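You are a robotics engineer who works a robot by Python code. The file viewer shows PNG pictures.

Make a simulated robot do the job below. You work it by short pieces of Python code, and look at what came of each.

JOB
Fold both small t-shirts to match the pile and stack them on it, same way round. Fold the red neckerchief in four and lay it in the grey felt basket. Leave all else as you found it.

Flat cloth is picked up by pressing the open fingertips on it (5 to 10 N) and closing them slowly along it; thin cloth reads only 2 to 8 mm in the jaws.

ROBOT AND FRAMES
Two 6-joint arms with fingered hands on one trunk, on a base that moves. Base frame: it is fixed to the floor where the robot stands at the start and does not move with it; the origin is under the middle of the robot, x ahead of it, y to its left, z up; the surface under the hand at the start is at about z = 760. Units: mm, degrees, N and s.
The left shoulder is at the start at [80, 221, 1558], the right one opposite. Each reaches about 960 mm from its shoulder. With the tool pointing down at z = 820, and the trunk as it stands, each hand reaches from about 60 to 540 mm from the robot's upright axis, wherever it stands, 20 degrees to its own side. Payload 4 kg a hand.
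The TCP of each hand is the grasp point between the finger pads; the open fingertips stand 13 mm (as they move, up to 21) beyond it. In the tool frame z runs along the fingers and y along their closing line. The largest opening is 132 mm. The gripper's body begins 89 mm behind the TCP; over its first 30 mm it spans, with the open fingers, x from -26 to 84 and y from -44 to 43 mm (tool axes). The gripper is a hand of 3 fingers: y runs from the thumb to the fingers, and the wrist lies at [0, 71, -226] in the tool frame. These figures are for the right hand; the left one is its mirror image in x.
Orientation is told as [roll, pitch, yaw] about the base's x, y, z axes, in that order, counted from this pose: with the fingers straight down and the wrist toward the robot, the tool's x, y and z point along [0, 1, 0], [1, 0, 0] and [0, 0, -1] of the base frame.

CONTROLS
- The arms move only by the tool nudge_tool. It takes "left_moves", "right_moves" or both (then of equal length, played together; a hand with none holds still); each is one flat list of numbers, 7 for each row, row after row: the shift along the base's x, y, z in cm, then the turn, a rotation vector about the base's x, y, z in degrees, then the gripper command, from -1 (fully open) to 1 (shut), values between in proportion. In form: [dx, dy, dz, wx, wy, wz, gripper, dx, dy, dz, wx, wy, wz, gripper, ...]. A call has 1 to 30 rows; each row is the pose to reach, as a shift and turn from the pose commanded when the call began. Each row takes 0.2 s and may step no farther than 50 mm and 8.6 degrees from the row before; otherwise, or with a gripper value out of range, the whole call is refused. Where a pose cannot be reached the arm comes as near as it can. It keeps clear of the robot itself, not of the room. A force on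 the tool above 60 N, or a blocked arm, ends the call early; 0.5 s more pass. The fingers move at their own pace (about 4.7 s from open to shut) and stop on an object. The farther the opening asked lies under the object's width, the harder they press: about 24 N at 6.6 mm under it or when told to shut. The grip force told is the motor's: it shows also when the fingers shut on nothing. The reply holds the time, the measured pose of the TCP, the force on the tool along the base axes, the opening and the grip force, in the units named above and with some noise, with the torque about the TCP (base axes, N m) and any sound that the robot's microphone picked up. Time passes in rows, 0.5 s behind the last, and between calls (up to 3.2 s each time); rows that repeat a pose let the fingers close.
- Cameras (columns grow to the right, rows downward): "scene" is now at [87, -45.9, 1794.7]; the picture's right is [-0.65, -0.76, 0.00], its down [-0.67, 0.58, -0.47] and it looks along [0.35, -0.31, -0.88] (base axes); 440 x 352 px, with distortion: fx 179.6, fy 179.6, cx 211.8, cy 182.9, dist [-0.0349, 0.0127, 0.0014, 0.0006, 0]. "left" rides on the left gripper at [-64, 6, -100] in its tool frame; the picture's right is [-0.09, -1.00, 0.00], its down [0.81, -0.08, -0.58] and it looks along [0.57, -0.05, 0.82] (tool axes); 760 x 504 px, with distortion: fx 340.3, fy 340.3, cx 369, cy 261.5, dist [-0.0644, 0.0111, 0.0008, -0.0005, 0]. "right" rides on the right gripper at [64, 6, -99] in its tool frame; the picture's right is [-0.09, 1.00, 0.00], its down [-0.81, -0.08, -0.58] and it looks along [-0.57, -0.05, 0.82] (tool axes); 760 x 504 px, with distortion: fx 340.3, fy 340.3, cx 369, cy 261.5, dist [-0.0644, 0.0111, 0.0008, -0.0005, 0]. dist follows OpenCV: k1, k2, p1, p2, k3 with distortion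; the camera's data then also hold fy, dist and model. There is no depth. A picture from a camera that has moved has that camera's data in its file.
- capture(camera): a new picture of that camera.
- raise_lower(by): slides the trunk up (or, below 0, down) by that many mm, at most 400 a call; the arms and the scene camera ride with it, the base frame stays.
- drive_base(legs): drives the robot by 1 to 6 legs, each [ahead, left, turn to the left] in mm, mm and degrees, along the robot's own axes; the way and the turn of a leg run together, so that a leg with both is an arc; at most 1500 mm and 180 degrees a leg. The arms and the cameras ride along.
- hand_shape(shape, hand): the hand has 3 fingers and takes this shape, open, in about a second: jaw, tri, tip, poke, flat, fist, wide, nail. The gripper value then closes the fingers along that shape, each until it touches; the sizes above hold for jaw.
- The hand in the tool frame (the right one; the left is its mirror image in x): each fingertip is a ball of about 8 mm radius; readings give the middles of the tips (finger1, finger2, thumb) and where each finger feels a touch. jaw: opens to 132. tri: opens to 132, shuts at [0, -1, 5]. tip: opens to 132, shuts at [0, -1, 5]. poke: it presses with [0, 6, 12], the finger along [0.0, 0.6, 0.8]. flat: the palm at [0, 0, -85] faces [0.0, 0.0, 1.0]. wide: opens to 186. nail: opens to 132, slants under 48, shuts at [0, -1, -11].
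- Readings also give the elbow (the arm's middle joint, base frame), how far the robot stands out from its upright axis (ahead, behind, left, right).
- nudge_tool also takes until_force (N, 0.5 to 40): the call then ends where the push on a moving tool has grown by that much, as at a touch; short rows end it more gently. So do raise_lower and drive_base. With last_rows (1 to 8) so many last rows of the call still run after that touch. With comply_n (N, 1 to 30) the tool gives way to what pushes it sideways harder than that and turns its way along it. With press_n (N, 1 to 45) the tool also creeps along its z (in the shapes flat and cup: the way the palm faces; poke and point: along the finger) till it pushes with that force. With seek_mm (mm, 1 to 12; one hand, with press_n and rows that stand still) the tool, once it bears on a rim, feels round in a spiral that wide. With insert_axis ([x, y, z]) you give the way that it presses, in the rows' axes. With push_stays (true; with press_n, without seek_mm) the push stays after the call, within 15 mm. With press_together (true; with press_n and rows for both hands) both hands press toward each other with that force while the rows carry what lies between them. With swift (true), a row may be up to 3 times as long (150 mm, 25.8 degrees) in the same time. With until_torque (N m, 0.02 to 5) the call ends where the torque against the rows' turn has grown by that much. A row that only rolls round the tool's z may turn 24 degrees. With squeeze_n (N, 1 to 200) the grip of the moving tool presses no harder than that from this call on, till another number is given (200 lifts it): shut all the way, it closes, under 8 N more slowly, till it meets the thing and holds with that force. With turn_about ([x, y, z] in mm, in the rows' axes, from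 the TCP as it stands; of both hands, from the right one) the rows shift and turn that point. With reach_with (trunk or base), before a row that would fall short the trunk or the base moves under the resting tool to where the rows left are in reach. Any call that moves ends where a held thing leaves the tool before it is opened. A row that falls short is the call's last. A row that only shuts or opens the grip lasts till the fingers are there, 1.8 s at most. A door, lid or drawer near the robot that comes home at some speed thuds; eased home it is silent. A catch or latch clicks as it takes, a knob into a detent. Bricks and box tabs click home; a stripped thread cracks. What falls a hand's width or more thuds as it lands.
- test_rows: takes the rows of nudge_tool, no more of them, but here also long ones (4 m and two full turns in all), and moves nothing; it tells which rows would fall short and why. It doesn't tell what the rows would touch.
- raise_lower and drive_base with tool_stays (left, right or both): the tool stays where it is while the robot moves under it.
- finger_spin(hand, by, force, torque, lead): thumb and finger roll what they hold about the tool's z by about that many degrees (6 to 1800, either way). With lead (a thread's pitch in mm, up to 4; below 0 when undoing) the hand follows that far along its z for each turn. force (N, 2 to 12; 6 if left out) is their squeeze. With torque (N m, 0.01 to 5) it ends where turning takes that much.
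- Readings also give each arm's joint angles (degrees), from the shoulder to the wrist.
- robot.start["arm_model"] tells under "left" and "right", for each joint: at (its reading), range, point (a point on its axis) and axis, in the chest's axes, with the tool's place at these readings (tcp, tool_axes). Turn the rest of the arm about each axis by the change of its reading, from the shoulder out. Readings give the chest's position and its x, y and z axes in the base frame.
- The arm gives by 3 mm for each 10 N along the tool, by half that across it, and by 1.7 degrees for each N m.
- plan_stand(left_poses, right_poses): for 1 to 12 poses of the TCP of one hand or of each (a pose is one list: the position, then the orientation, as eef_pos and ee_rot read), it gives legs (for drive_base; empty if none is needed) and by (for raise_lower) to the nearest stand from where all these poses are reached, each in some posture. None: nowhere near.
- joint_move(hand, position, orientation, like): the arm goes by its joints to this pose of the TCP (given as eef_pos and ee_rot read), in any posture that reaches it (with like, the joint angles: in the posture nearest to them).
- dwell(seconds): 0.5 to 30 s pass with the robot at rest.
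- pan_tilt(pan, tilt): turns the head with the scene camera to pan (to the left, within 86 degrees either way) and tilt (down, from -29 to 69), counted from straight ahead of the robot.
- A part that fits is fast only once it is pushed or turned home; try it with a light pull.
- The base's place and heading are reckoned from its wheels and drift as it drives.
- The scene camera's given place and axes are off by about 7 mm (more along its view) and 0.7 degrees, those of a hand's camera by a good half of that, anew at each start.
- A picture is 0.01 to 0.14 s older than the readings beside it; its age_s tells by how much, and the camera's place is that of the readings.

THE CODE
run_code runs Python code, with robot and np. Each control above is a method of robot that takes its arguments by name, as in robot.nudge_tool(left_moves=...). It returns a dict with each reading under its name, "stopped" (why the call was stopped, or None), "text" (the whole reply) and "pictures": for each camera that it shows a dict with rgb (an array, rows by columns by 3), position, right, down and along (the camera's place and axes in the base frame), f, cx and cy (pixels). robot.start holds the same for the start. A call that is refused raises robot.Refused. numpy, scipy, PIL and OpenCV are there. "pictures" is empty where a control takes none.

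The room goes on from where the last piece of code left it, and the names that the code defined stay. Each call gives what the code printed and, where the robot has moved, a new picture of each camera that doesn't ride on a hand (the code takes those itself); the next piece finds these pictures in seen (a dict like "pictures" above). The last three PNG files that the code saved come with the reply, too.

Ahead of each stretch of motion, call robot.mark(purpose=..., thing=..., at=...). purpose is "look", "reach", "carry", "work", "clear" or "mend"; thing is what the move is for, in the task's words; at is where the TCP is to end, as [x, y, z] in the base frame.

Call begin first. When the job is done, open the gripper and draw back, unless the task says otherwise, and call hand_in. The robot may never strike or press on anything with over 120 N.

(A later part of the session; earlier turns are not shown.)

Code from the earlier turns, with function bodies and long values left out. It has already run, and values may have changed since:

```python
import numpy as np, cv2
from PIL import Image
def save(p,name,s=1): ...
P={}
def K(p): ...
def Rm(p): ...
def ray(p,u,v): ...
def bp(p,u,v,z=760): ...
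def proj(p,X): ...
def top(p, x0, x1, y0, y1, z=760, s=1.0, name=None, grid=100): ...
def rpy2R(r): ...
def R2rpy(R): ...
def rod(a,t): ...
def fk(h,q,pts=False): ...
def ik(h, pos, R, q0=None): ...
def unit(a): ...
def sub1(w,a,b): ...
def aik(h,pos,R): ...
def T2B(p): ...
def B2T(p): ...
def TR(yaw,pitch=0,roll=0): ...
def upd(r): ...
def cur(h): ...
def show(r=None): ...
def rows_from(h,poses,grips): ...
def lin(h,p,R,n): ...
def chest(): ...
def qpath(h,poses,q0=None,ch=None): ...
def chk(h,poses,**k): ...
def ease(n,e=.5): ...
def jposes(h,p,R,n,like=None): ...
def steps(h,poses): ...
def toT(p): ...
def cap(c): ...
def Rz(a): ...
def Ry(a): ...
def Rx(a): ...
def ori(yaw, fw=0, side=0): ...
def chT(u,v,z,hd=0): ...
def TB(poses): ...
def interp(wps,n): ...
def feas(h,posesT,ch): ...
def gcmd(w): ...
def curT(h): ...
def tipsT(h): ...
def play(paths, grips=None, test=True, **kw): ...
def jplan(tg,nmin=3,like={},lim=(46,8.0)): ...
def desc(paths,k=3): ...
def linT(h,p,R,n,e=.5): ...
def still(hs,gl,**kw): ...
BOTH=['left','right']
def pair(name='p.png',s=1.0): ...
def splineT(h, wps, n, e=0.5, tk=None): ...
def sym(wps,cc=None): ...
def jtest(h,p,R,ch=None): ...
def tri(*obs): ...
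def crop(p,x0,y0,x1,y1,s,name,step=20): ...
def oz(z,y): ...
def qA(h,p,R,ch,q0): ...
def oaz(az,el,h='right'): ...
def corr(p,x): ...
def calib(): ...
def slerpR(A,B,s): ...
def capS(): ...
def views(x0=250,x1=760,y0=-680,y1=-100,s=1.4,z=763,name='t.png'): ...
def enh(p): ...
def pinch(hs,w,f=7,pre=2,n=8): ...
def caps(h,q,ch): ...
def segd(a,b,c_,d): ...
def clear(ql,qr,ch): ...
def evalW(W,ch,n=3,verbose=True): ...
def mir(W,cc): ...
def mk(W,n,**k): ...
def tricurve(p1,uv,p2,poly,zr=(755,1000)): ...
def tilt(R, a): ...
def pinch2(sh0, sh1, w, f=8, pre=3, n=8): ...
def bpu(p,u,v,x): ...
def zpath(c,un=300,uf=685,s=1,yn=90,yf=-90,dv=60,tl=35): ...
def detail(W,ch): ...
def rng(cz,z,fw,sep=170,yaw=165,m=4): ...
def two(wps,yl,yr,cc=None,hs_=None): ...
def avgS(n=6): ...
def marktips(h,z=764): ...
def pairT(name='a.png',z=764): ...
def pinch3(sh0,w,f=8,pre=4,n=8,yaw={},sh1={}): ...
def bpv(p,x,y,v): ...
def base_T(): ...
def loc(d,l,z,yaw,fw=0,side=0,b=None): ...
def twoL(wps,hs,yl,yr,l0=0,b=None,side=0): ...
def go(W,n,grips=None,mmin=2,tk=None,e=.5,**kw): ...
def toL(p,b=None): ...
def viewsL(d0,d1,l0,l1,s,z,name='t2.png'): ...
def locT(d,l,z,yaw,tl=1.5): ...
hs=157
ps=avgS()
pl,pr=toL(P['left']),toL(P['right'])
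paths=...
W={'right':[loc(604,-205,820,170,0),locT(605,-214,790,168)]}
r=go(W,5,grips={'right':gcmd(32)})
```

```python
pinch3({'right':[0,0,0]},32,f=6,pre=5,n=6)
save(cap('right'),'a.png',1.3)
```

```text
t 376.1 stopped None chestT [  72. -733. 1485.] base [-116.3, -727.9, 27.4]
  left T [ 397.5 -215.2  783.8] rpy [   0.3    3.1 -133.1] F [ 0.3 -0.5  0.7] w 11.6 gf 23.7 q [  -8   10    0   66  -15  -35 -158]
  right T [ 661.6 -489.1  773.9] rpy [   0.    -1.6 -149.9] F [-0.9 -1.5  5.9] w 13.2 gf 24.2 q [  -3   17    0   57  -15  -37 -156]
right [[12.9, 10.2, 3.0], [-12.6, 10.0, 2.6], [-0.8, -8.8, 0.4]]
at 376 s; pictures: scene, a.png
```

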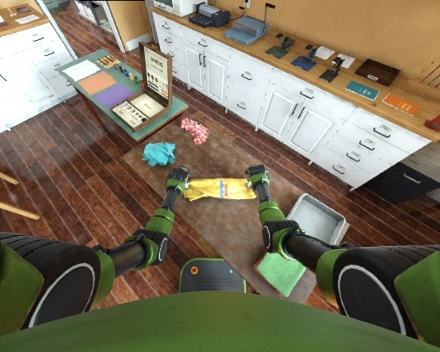

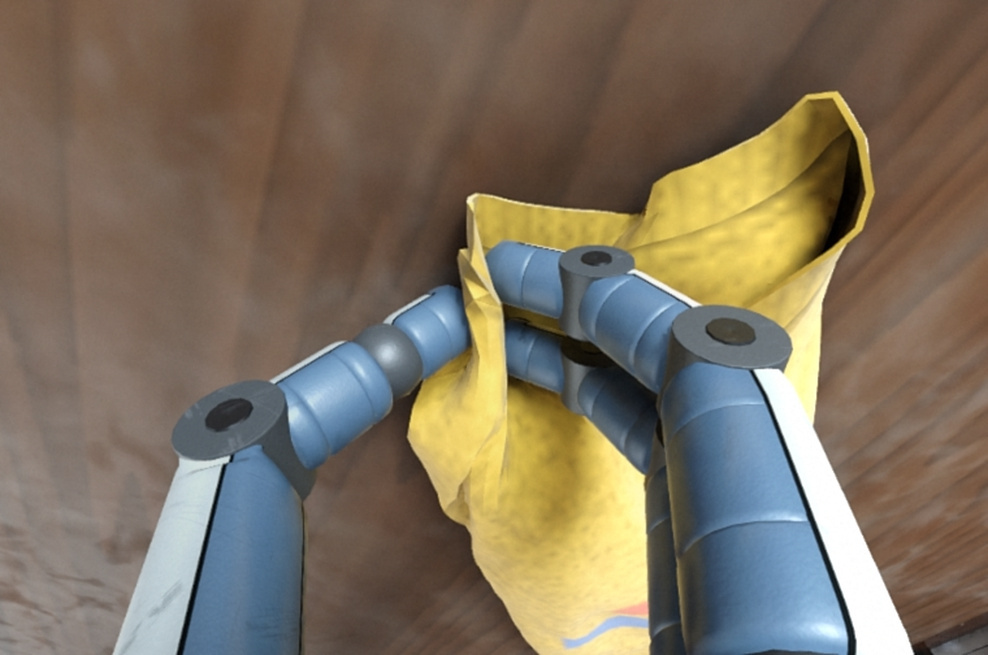

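```python
hs=192
W=twoL([(570,860,8),(480,995,32),(380,1098,56)],hs,[-174,-171,-168],[169,168,167],l0=-10)
robot.mark(purpose='mend',thing='yellow t-shirt (let the near side fall open)',at=T2B(W['right'][-1][0]).tolist())
r=go(W,14)
pair('a.png'); ps=avgS(); crop(ps,130,140,300,280,6,'s.png')
```

```text
left min margin 9 max step 15 end q [-35. -47.   0. 138. -97. -43. -75.]
right min margin 9 max step 17 end q [ -25.  -49.    0.  138. -101.  -33.  -70.]
  rows 14 steps [35.1  5.6]
t 381.1 stopped None chestT [  70. -735. 1485.] base [-116.3, -727.9, 27.4]
  left T [ 229.9 -345.3 1098.4] rpy [  17.2   54.3 -117.2] F [ 0.1 -1.1 -3.3] w 11.9 gf 24.1 q [-36 -48   0 138 -98 -44 -74]
  right T [ 487.3 -630.7 1095.4] rpy [ -18.2   54.  -160.5] F [ 0.6 -4.2 -2.1] w 12.2 gf 24.1 q [ -26  -49    0  138 -101  -35  -70]
at 382 s; pictures: scene, a.png, s.png
```

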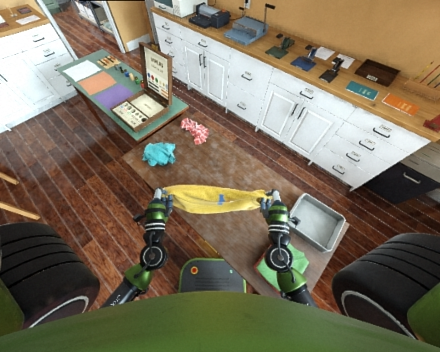

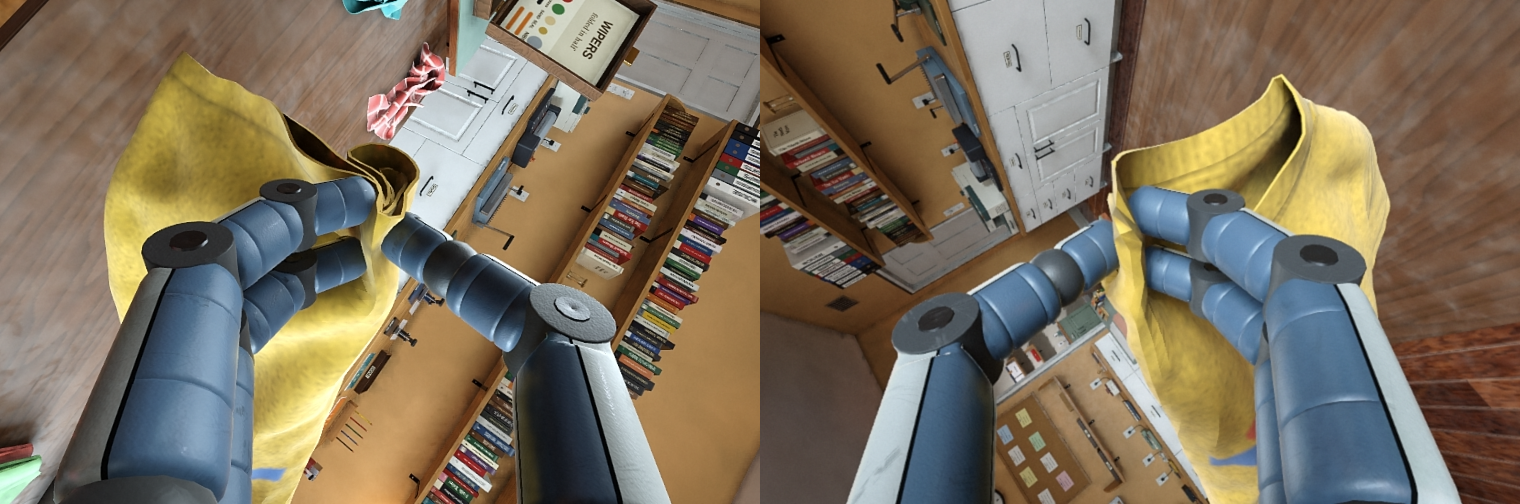

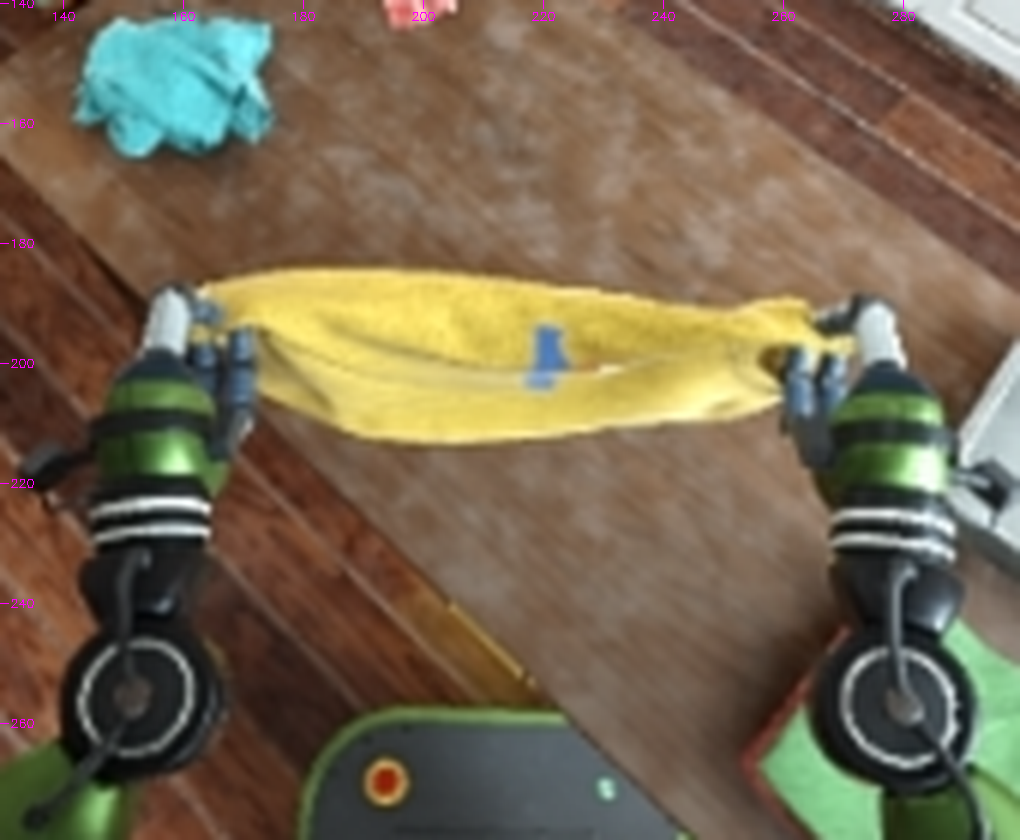

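```python
pl,pr=toL(P['left']),toL(P['right'])
for nm,q in [('sleeve tip if free',[385,-115,790]),('armpit',[385,-45,890]),('hem corner',[385,205,915]),('shoulder end',[385,-190,915]),('collar pt',[385,-230,1005])]:
    print(nm,proj(pl,np.array(q,float)).round(),proj(pr,np.array(q,float)).round(),proj(toL(ps),np.array(q,float)).round())
def side(p,d,l0,l1,z0,z1,s=1.5):
    ls=np.arange(l1,l0,-1/s); zs=np.arange(z1,z0,-1/s); L,Z=np.meshgrid(ls,zs)
    uv=proj(p,np.stack([np.full_like(L,d),L,Z],-1)).astype(np.float32); im=cv2.remap(p['rgb'],uv[...,0],uv[...,1],cv2.INTER_CUBIC).copy()
    for z in np.arange(np.ceil(z0/50)*50,z1,50): r=int((z1-z)*s); cv2.line(im,(0,r),(12,r),(0,255,255),1); cv2.putText(im,str(int(z)),(14,r+4),0,.4,(0,255,255),1)
    for l in np.arange(np.ceil(l0/50)*50,l1,50): c_=int((l1-l)*s); cv2.line(im,(c_,0),(c_,10),(0,255,255),1); cv2.putText(im,str(int(l)),(c_-10,22),0,.4,(0,255,255),1)
    return im
Image.fromarray(np.hstack([side(pl,375,-280,240,740,1140),side(pr,375,-280,240,740,1140)])).save('b.png')
```

```text
sleeve tip if free [ 88. 316.] [690. 141.] [236. 217.]
armpit [128. 326.] [621. 271.] [224. 211.]
hem corner [112.  31.] [587. 438.] [172. 209.]
shoulder end [154. 421.] [619. 101.] [255. 209.]
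collar pt [203. 490.] [514.  78.] [268. 202.]
at 382 s; pictures: b.png
```

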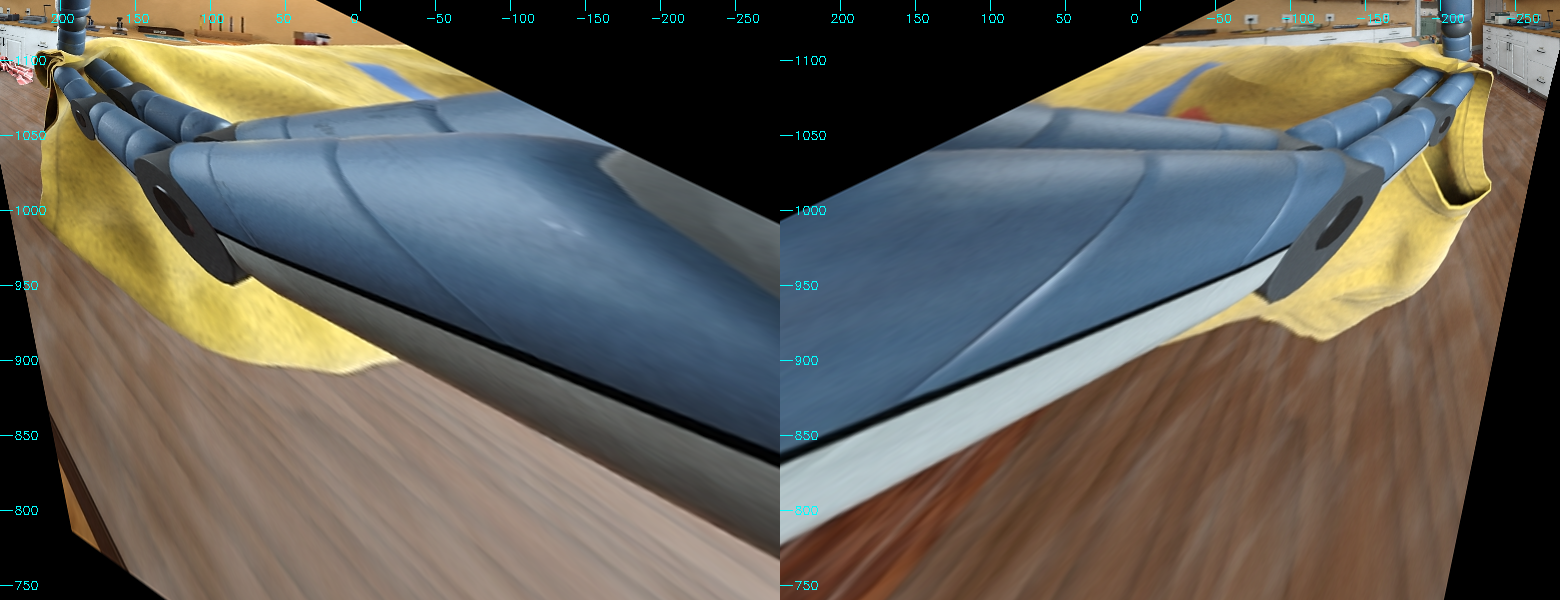

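```python
hs=199
robot.mark(purpose='mend',thing='yellow t-shirt (shake the sleeve free)',at=T2B(loc(385,-10-hs,1100,0)[0]).tolist())
W=twoL([(390,1105,56),(420,1115,56),(480,1125,56),(400,1085,56),(385,1098,56),(385,1100,56),(385,1100,56)],[196,199,199,199,199,199,199],-168,167,l0=-10)
print(evalW(W,chest()))
paths={h:TB(W[h]) for h in W}
args={h+'_moves':rows_from(h,paths[h],[1]*len(paths[h])) for h in paths}
r=upd(robot.nudge_tool(**args,swift=True)); show(r)
pair('a.png'); ps=avgS(); crop(ps,130,140,300,280,6,'s.png')
```

```text
({'left': 9, 'right': 8}, 241)
t 384.4 stopped None chestT [  69. -735. 1485.] base [-116.3, -727.9, 27.4]
  left T [ 230.5 -335.6 1100.2] rpy [  16.9   53.9 -117.5] F [ 0.7 -2.4 -3. ] w 11.9 gf 24.1 q [-29 -47   0 138 -97 -37 -75]
  right T [ 495.4 -632.8 1100.1] rpy [ -18.9   53.8 -161.1] F [-0.1 -3.7 -1.6] w 12.2 gf 24.2 q [ -20  -49    0  138 -101  -29  -69]
at 387 s; pictures: scene, a.png, s.png
```

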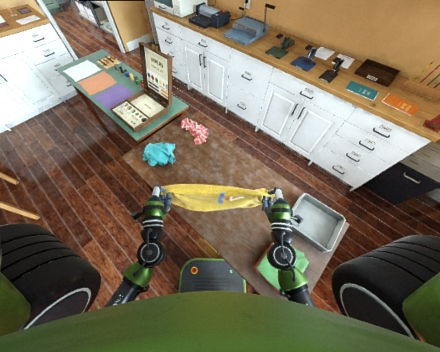

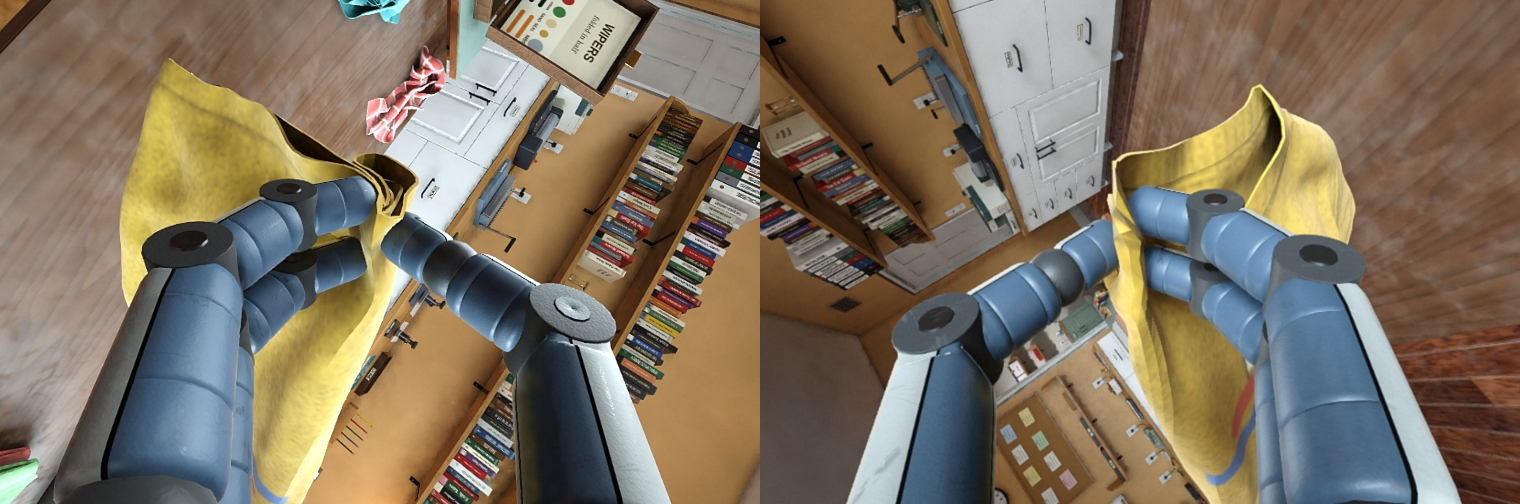

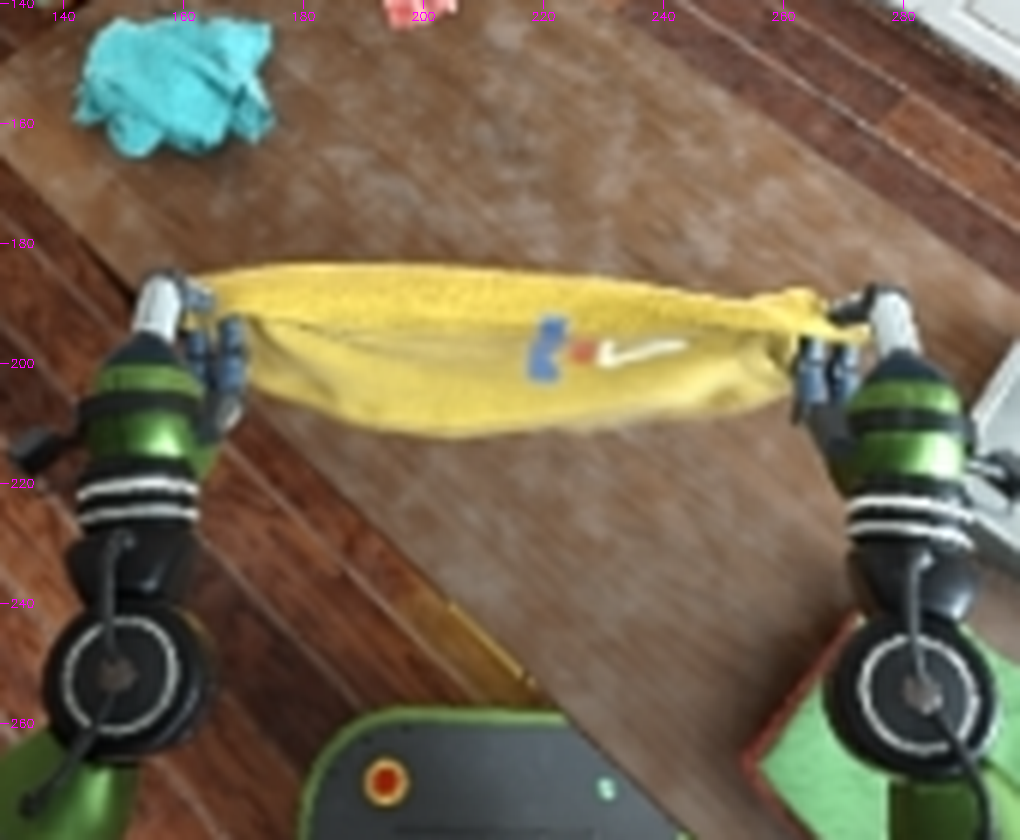

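```python
W=twoL([(500,1100,30),(640,1085,-8)],[190,178],[-168,-168],[167,165],l0=-10)
print(evalW(W,chest()))
robot.mark(purpose='mend',thing='yellow t-shirt (slacken it and see what holds the sleeve)',at=T2B(W['right'][-1][0]).tolist())
r=go(W,11)
pair('a.png'); ps=avgS(); crop(ps,130,110,300,250,6,'s.png')
```

```text
({'left': 8, 'right': 8}, 170)
left min margin 7 max step 22 end q [  -7.   29.    0.   91.  -11.  -90. -164.]
right min margin 7 max step 27 end q [  -6.   29.    0.   91.  -12.  -90. -164.]
  rows 11 steps [29.1  7.3]
t 390.4 stopped None chestT [  74. -732. 1485.] base [-116.3, -727.9, 27.4]
  left T [ 434.5 -180.5 1083.7] rpy [  -1.6   -7.6 -125.9] F [0.6 0.4 0.6] w 11.2 gf 23.6 q [  -7   28    0   93  -12  -91 -164]
  right T [ 673.2 -445.5 1085.1] rpy [   2.1   -7.5 -153.3] F [ 0.2  0.4 -0.3] w 11.6 gf 24.0 q [  -6   29    0   93  -13  -91 -164]
at 392 s; pictures: scene, a.png, s.png
```

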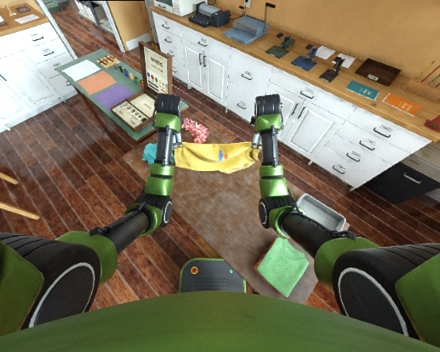

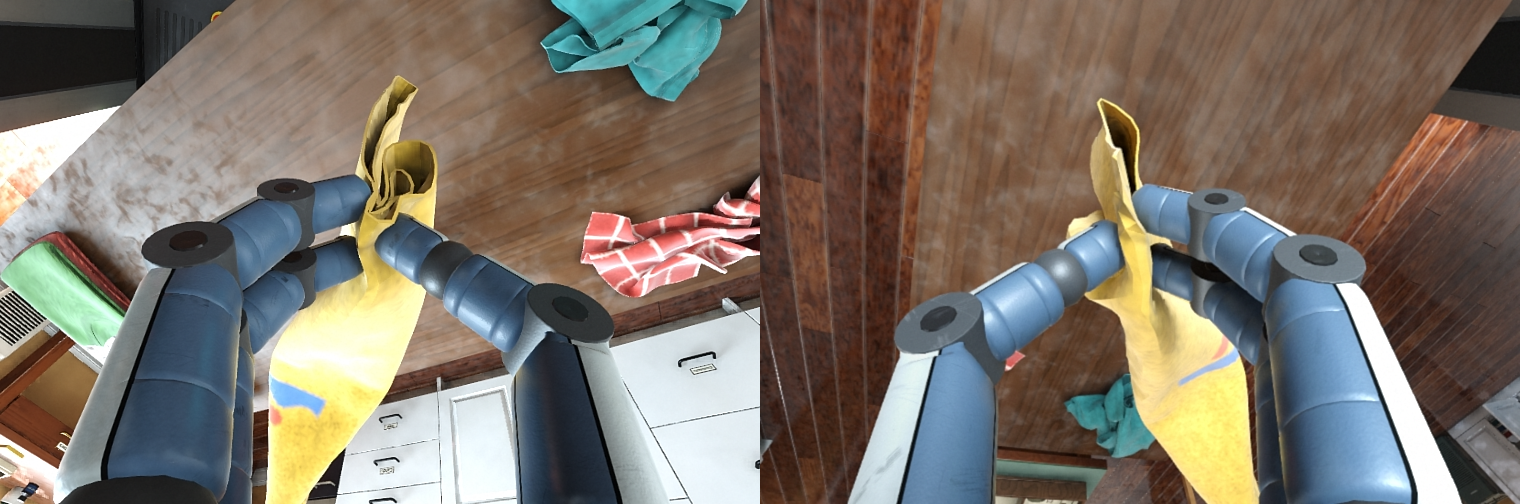

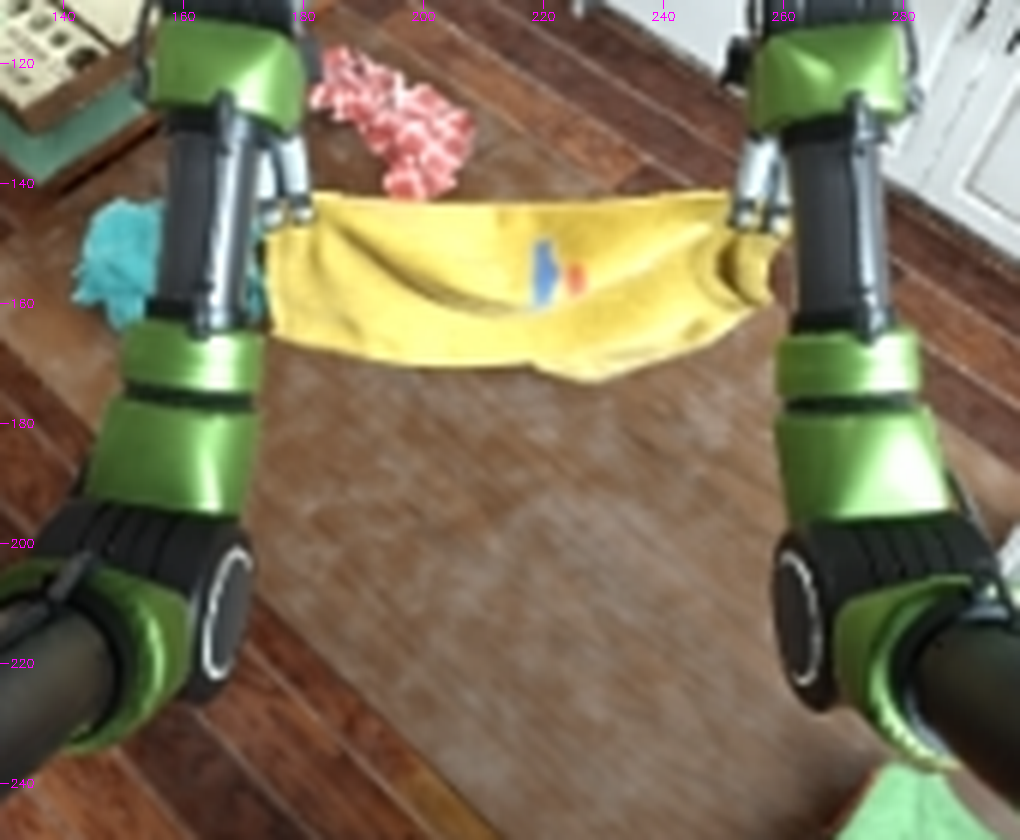

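```python
psL=toL(ps)
def bpd(p,x,y,d):
    o=np.array(p['position']); r_=ray(p,x,y); return (o+r_*(d-o[0])/r_[0]).round()
for q in [(175,165),(196,170),(218,170),(228,173),(245,167),(258,160)]: print(q,bpd(psL,*q,620),bpd(psL,*q,650),bpd(psL,*q,690))
Image.fromarray(side(psL,640,-300,280,740,1140,2)).save('b.png')
crop(P['right'],270,70,530,504,2,'a.png')
```

```text
(175, 165) [620. 206. 945.] [650. 218. 900.] [690. 233. 839.]
(196, 170) [620. 101. 895.] [650. 106. 846.] [690. 114. 782.]
(218, 170) [620. -19. 894.] [650. -20. 845.] [690. -22. 781.]
(228, 173) [620. -75. 861.] [650. -80. 811.] [690. -87. 745.]
(245, 167) [ 620. -161.  923.] [ 650. -171.  876.] [ 690. -184.  814.]
(258, 160) [ 620. -216.  987.] [ 650. -229.  944.] [ 690. -247.  887.]
at 392 s; pictures: b.png, a.png
```

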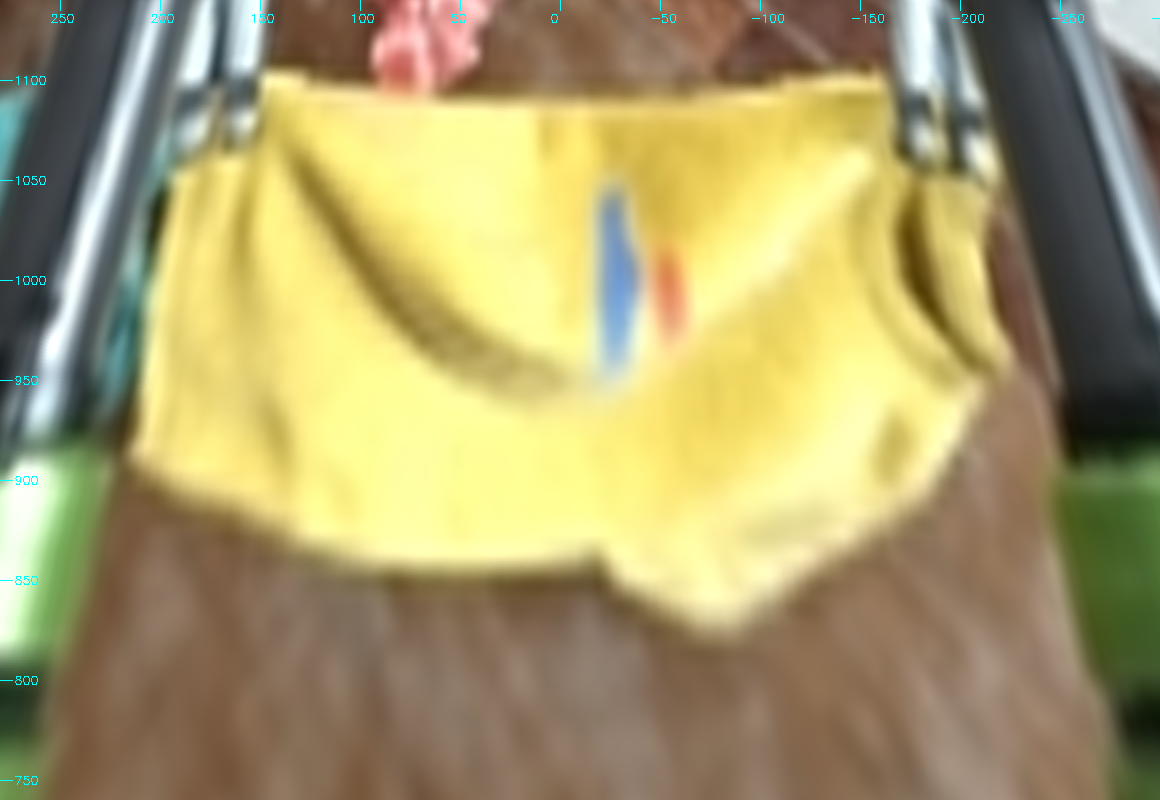

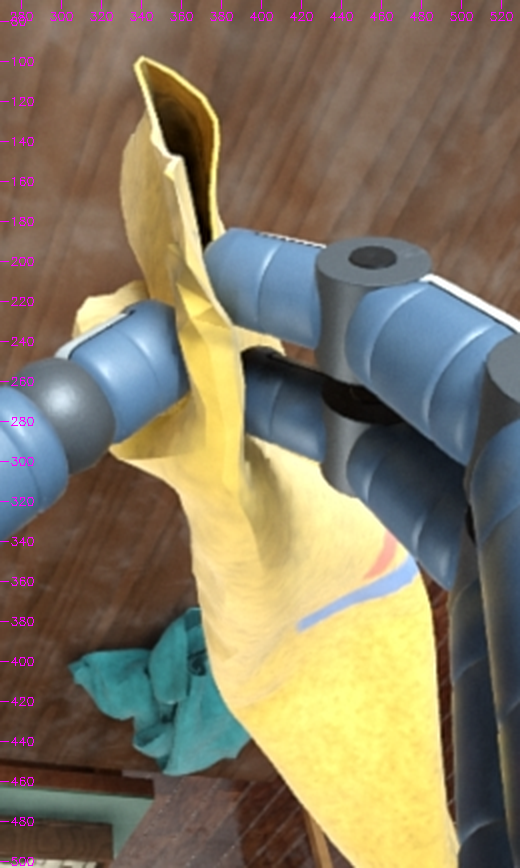

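```python
hs=195
W1=twoL([(510,1112,28),(385,1112,56)],[188,hs],-168,166,l0=-10)
robot.mark(purpose='mend',thing='yellow t-shirt (lay its near side flat)',at=T2B(loc(705,-10-hs,798,0)[0]).tolist())
r=go(W1,10)
W=twoL([(420,1075,52),(570,985,38),(735,875,22),(705,798,14)],hs,[-168,-170,-172,-172],[166,167,168,168],l0=-10)
r=go(W,22)
pair('a.png'); ps=avgS(); top(toL(ps),380,850,-330,300,z=765,s=1.7,name='b.png',grid=50)
```

```text
left min margin 5 max step 24 end q [-32. -47.   0. 140. -95. -40. -78.]
right min margin 5 max step 27 end q [-23. -48.   0. 140. -97. -31. -74.]
  rows 10 steps [32.2  8. ]
t 395.0 stopped None chestT [  70. -735. 1485.] base [-116.3, -727.9, 27.4]
  left T [ 232.  -340.2 1112.7] rpy [  16.8   54.  -117.7] F [ 0.3 -1.1 -2.8] w 11.6 gf 24.3 q [-32 -48   0 140 -95 -40 -78]
  right T [ 491.8 -629.7 1111.8] rpy [ -19.5   53.3 -161.5] F [ 1.4 -3.4 -2. ] w 11.2 gf 23.8 q [-23 -49   0 141 -96 -31 -74]
left min margin 9 max step 9 end q [  -5.   28.    0.   38.  -36.  -16. -136.]
right min margin 8 max step 9 end q [  -4.   29.    0.   37.  -40.  -16. -130.]
  rows 22 steps [34.7  2.3]
t 401.0 stopped None chestT [  73. -732. 1485.] base [-116.3, -727.9, 27.4]
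  left T [ 471.4 -124.4  798.2] rpy [   1.8   14.2 -129.6] F [ 0.7 -1.3 -0.6] w 11.2 gf 24.3 q [  -5   26    0   42  -35  -17 -137]
  right T [ 731.6 -416.   797.8] rpy [  -2.9   14.  -150.7] F [ 0.1 -0.6 -0.6] w 10.9 gf 23.6 q [  -4   26    0   42  -38  -18 -132]
at 401 s; pictures: scene, a.png, b.png
```

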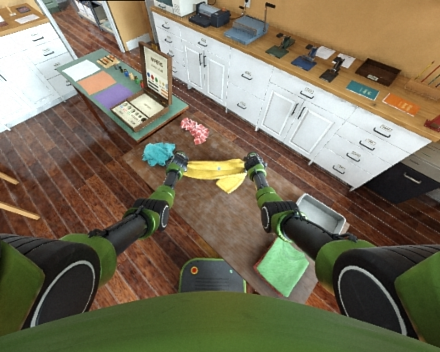

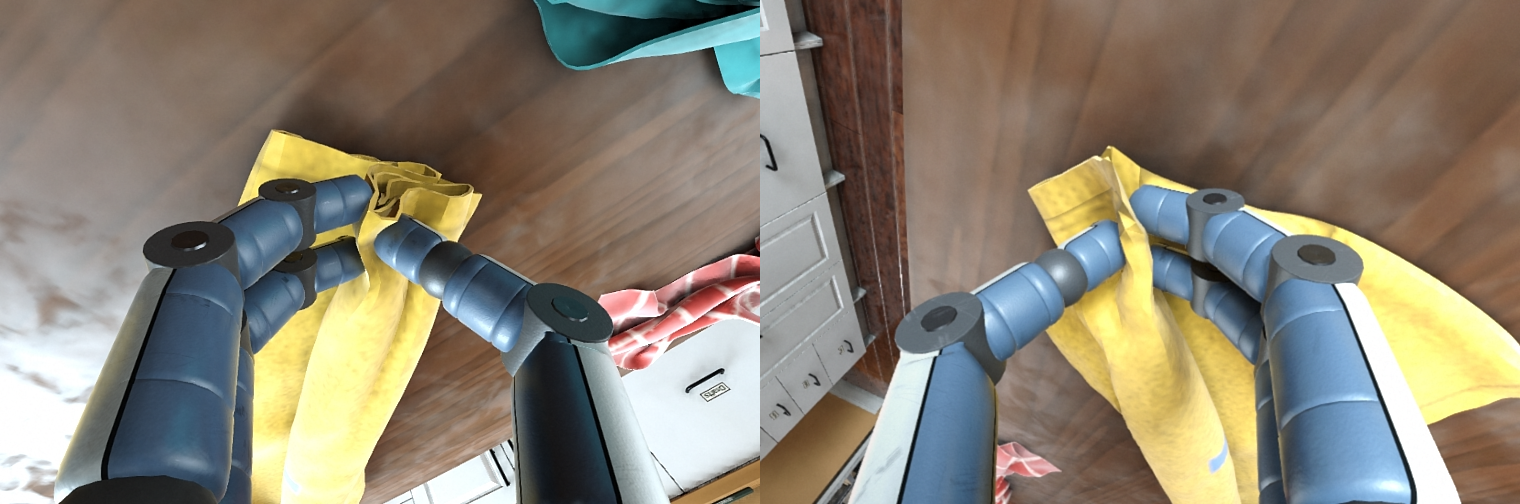

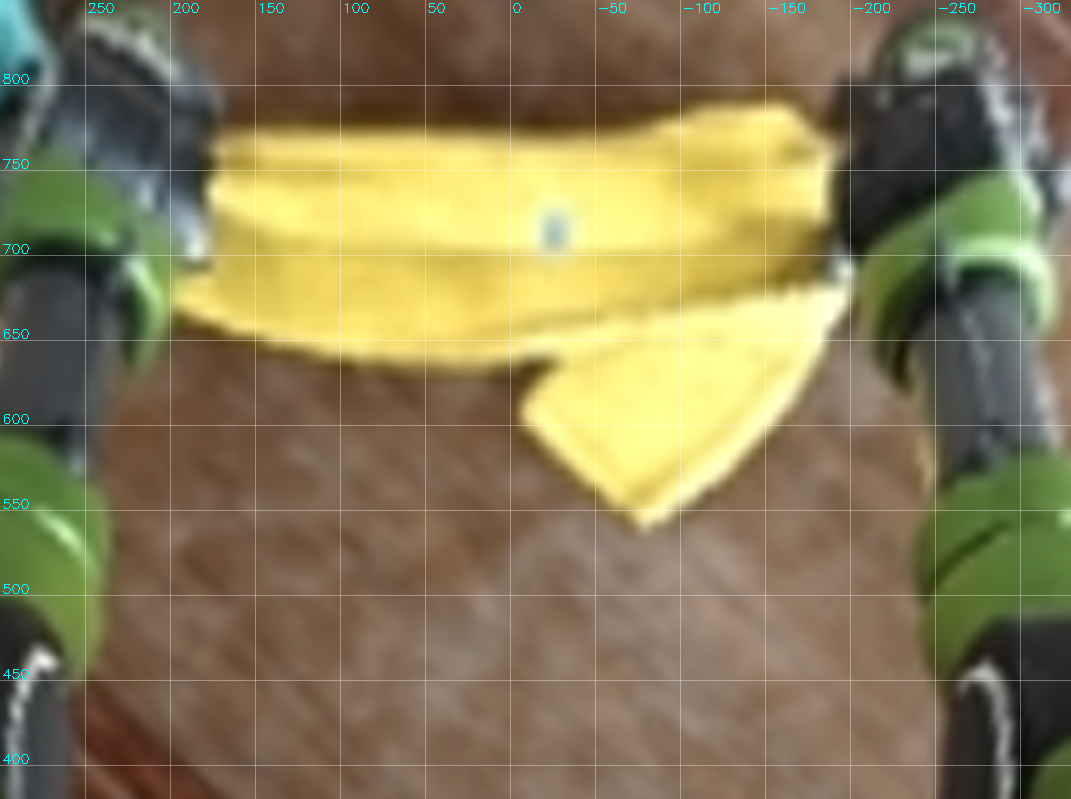

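```python
b=base_T(); ch=chT(b[0],b[1],1385,b[2])
W=twoL([(725,850,18),(765,862,20),(828,790,20)],hs,-170,166,l0=-15)
print(evalW(W,ch),[W[h][-1][0].round() for h in W])
robot.mark(purpose='mend',thing='yellow t-shirt (uncover the fold line)',at=T2B(W['right'][-1][0]).tolist())
r=upd(robot.raise_lower(by=-100,tool_stays='both')); show(r)
r=go(W,10)
pair('a.png'); ps=avgS(); top(toL(ps),480,920,-330,300,z=765,s=1.7,name='b.png',grid=50)
```

```text
({'left': -99, 'right': -99}, 209) [array([566., -47., 790.]), array([ 826., -337.,  790.])]
t 403.1 stopped None chestT [  73. -732. 1385.] base [-116.3, -727.9, 27.4]
  left T [ 470.5 -124.9  799.3] rpy [   1.8   14.2 -129.6] F [ 0.2 -0.5 -0.5] w 11.2 gf 24.3 q [  -5   19    0   70  -16  -37 -158]
  right T [ 731.8 -416.4  799.3] rpy [  -3.    14.  -150.6] F [-0.5 -1.3 -0.7] w 10.9 gf 24.0 q [  -4   19    0   70  -18  -37 -154]
left min margin -99 max step 17 end q None
right min margin -99 max step 19 end q None
  rows 10 steps [26.   1.3]
Traceback (most recent call last):
  File "code142", line 6, in <module>
    r=go(W,10)
  File "code124", line 13, in go
    if min(x[1] for x in o)<mmin or max(x[2] for x in o)>35: raise RuntimeError('margin '+h)
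                                                             ^^^^^^^^^^^^^^^^^^^^^^^^^^^^^^^
RuntimeError: margin left
at 403 s; pictures: scene
```

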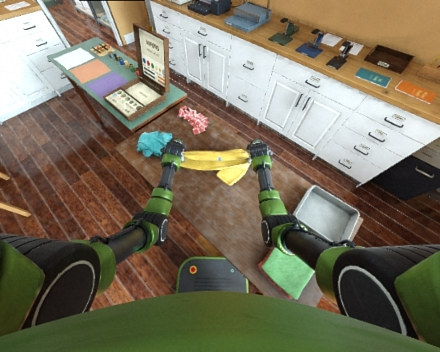

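```python
for d_,z_,f_ in [(815,792,28),(820,798,32),(812,790,30)]:
    print(d_,z_,f_,[qA(h,*twoL([(d_,z_,f_)],hs,-170,166,l0=-15)[h][0],chest(),None)[1] for h in BOTH])
W=twoL([(722,850,20),(760,860,26),(818,797,32)],hs,-170,166,l0=-15)
r=go(W,10)
pair('a.png'); ps=avgS(); top(toL(ps),480,920,-330,300,z=765,s=1.7,name='b.png',grid=50)
```

```text
815 792 28 [np.float64(28.28900189242404), np.float64(27.442247629266774)]
820 798 32 [np.float64(29.508665012719774), np.float64(28.808717223660665)]
812 790 30 [np.float64(30.283550757902503), np.float64(29.588713116548945)]
left min margin 15 max step 34 end q [  -5.   37.    0.   32. -100.  -12.  -70.]
right min margin 18 max step 34 end q [  -3.   37.    0.   32. -100.  -12.  -68.]
  rows 10 steps [21.7  3.2]
t 406.5 stopped None chestT [  74. -731. 1385.] base [-116.3, -727.9, 27.4]
  left T [559.1 -53.2 795.5] rpy [   6.1   31.5 -126.8] F [ 0.4 -1.5 -1.6] w 11.2 gf 23.7 q [ -5  36   0  35 -95 -11 -75]
  right T [ 818.8 -343.4  795.6] rpy [  -8.2   30.8 -154.4] F [ 0.7 -2.5 -0.6] w 10.9 gf 24.0 q [ -3  36   0  34 -92 -12 -76]
at 406 s; pictures: scene, a.png, b.png
```

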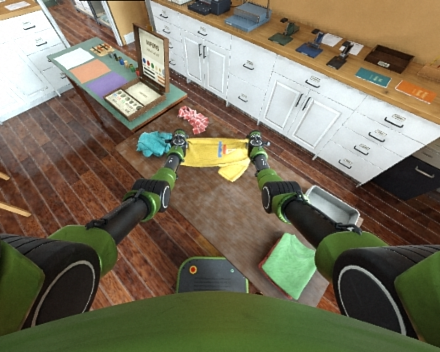

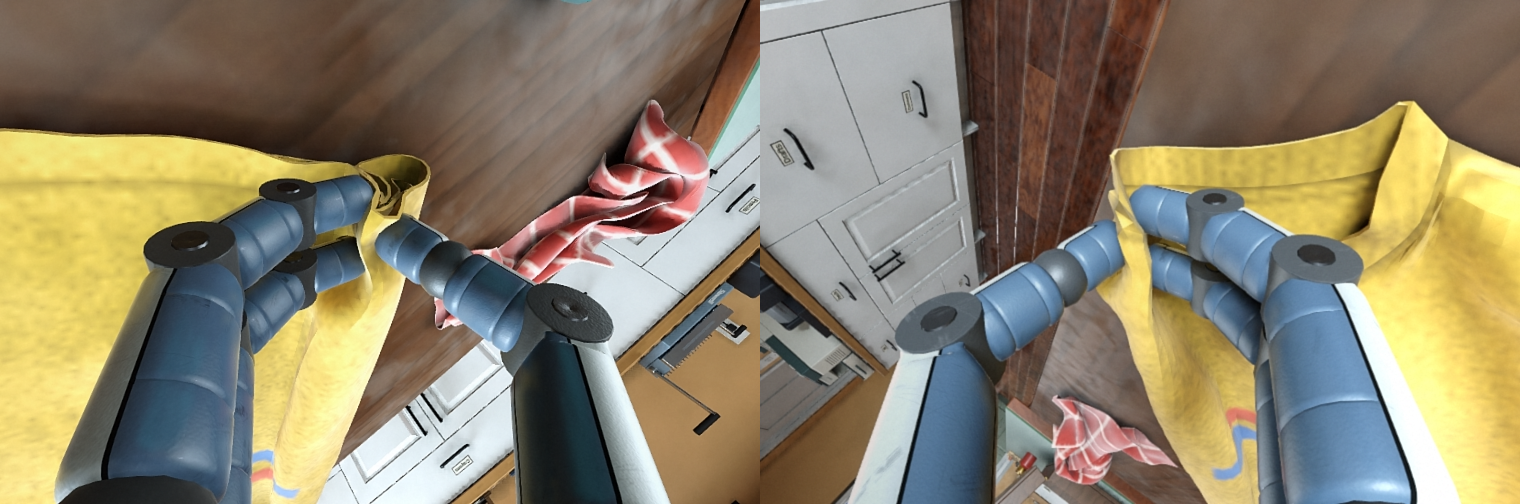

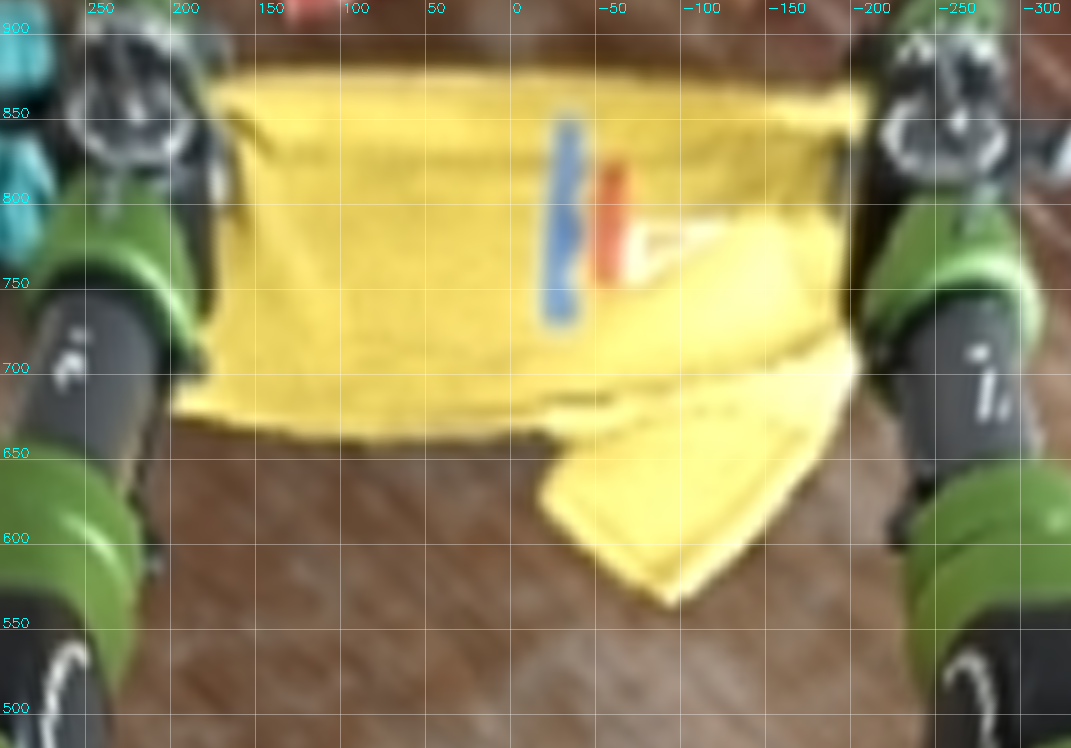

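```python
robot.mark(purpose='reach',thing='yellow t-shirt (near fold line at hem and shoulder)',at=T2B(loc(715,-190,850,0)[0]).tolist())
r=still(BOTH,[gcmd(22),gcmd(34),gcmd(44)])
W={'left':[loc(802,180,835,-170,24),loc(760,176,858,-170,10),loc(725,172,850,-172,0)],'right':[loc(802,-210,835,166,24),loc(760,-200,858,167,10),loc(715,-190,850,168,0)]}
r=go(W,9)
pair('a.png'); viewsL(540,900,-280,240,1.5,766)
```

```text
left min margin 9 max step 28 end q [  -6.   32.    0.   62.  -11.  -55. -163.]
right min margin 12 max step 27 end q [  -5.   31.    0.   64.  -13.  -57. -160.]
  rows 9 steps [17.4  4.9]
t 411.8 stopped None chestT [  74. -731. 1385.] base [-116.3, -727.9, 27.4]
  left T [ 494.1 -121.9  850.4] rpy [-1.000e-01 -2.000e-01 -1.299e+02] F [-0.2 -0.1  0.6] w 43.6 gf 0.0 q [  -6   32    0   63  -11  -56 -163]
  right T [ 728.6 -397.9  850.4] rpy [  -0.2    0.  -150.1] F [0.4 0.  0.1] w 42.6 gf 0.0 q [  -5   30    0   66  -12  -58 -160]
at 412 s; pictures: scene, a.png, t2.png
```

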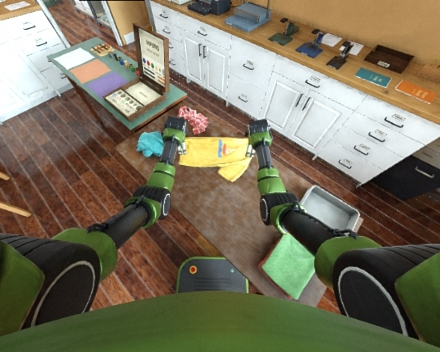

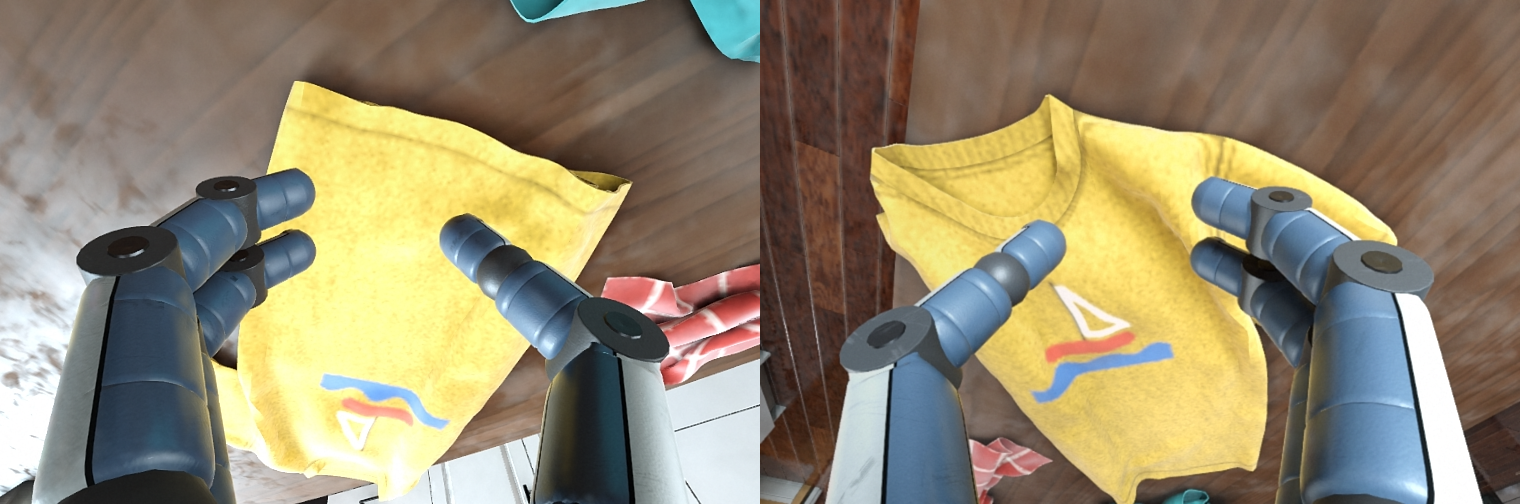

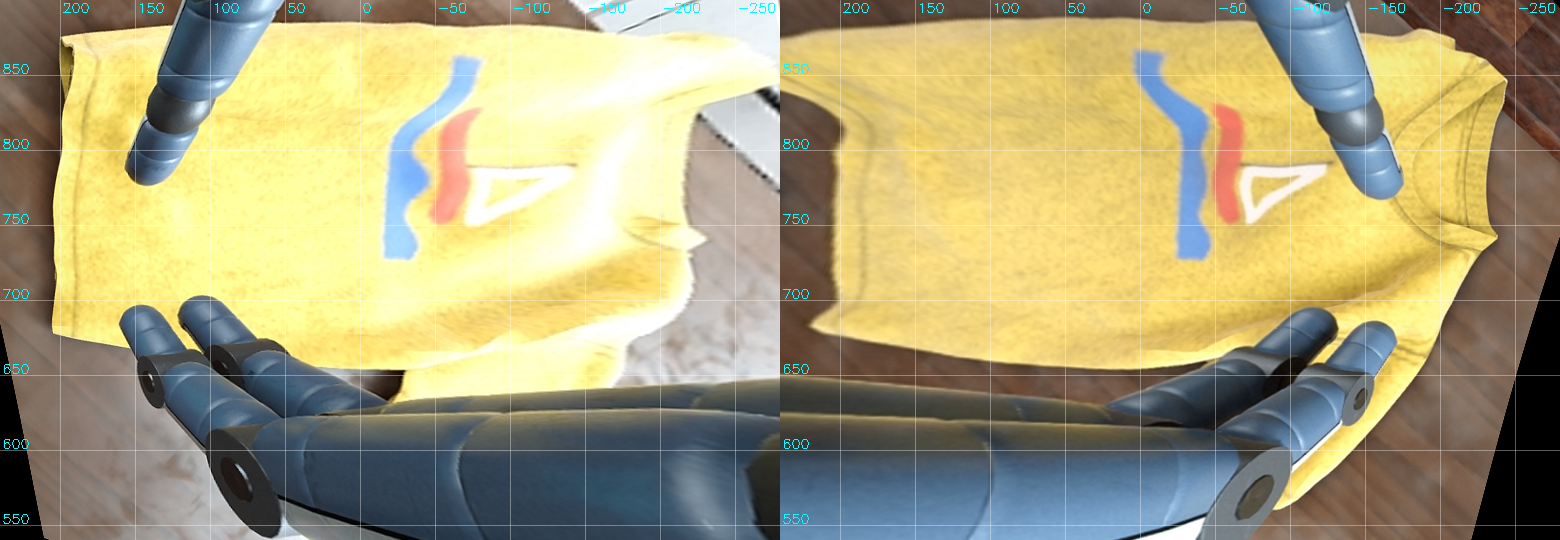

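```python
crop(enh(P['left']),230,60,650,280,3,'a.png'); crop(enh(P['right']),250,80,660,300,3,'b.png')
```

```text
at 412 s; pictures: a.png, b.png
```

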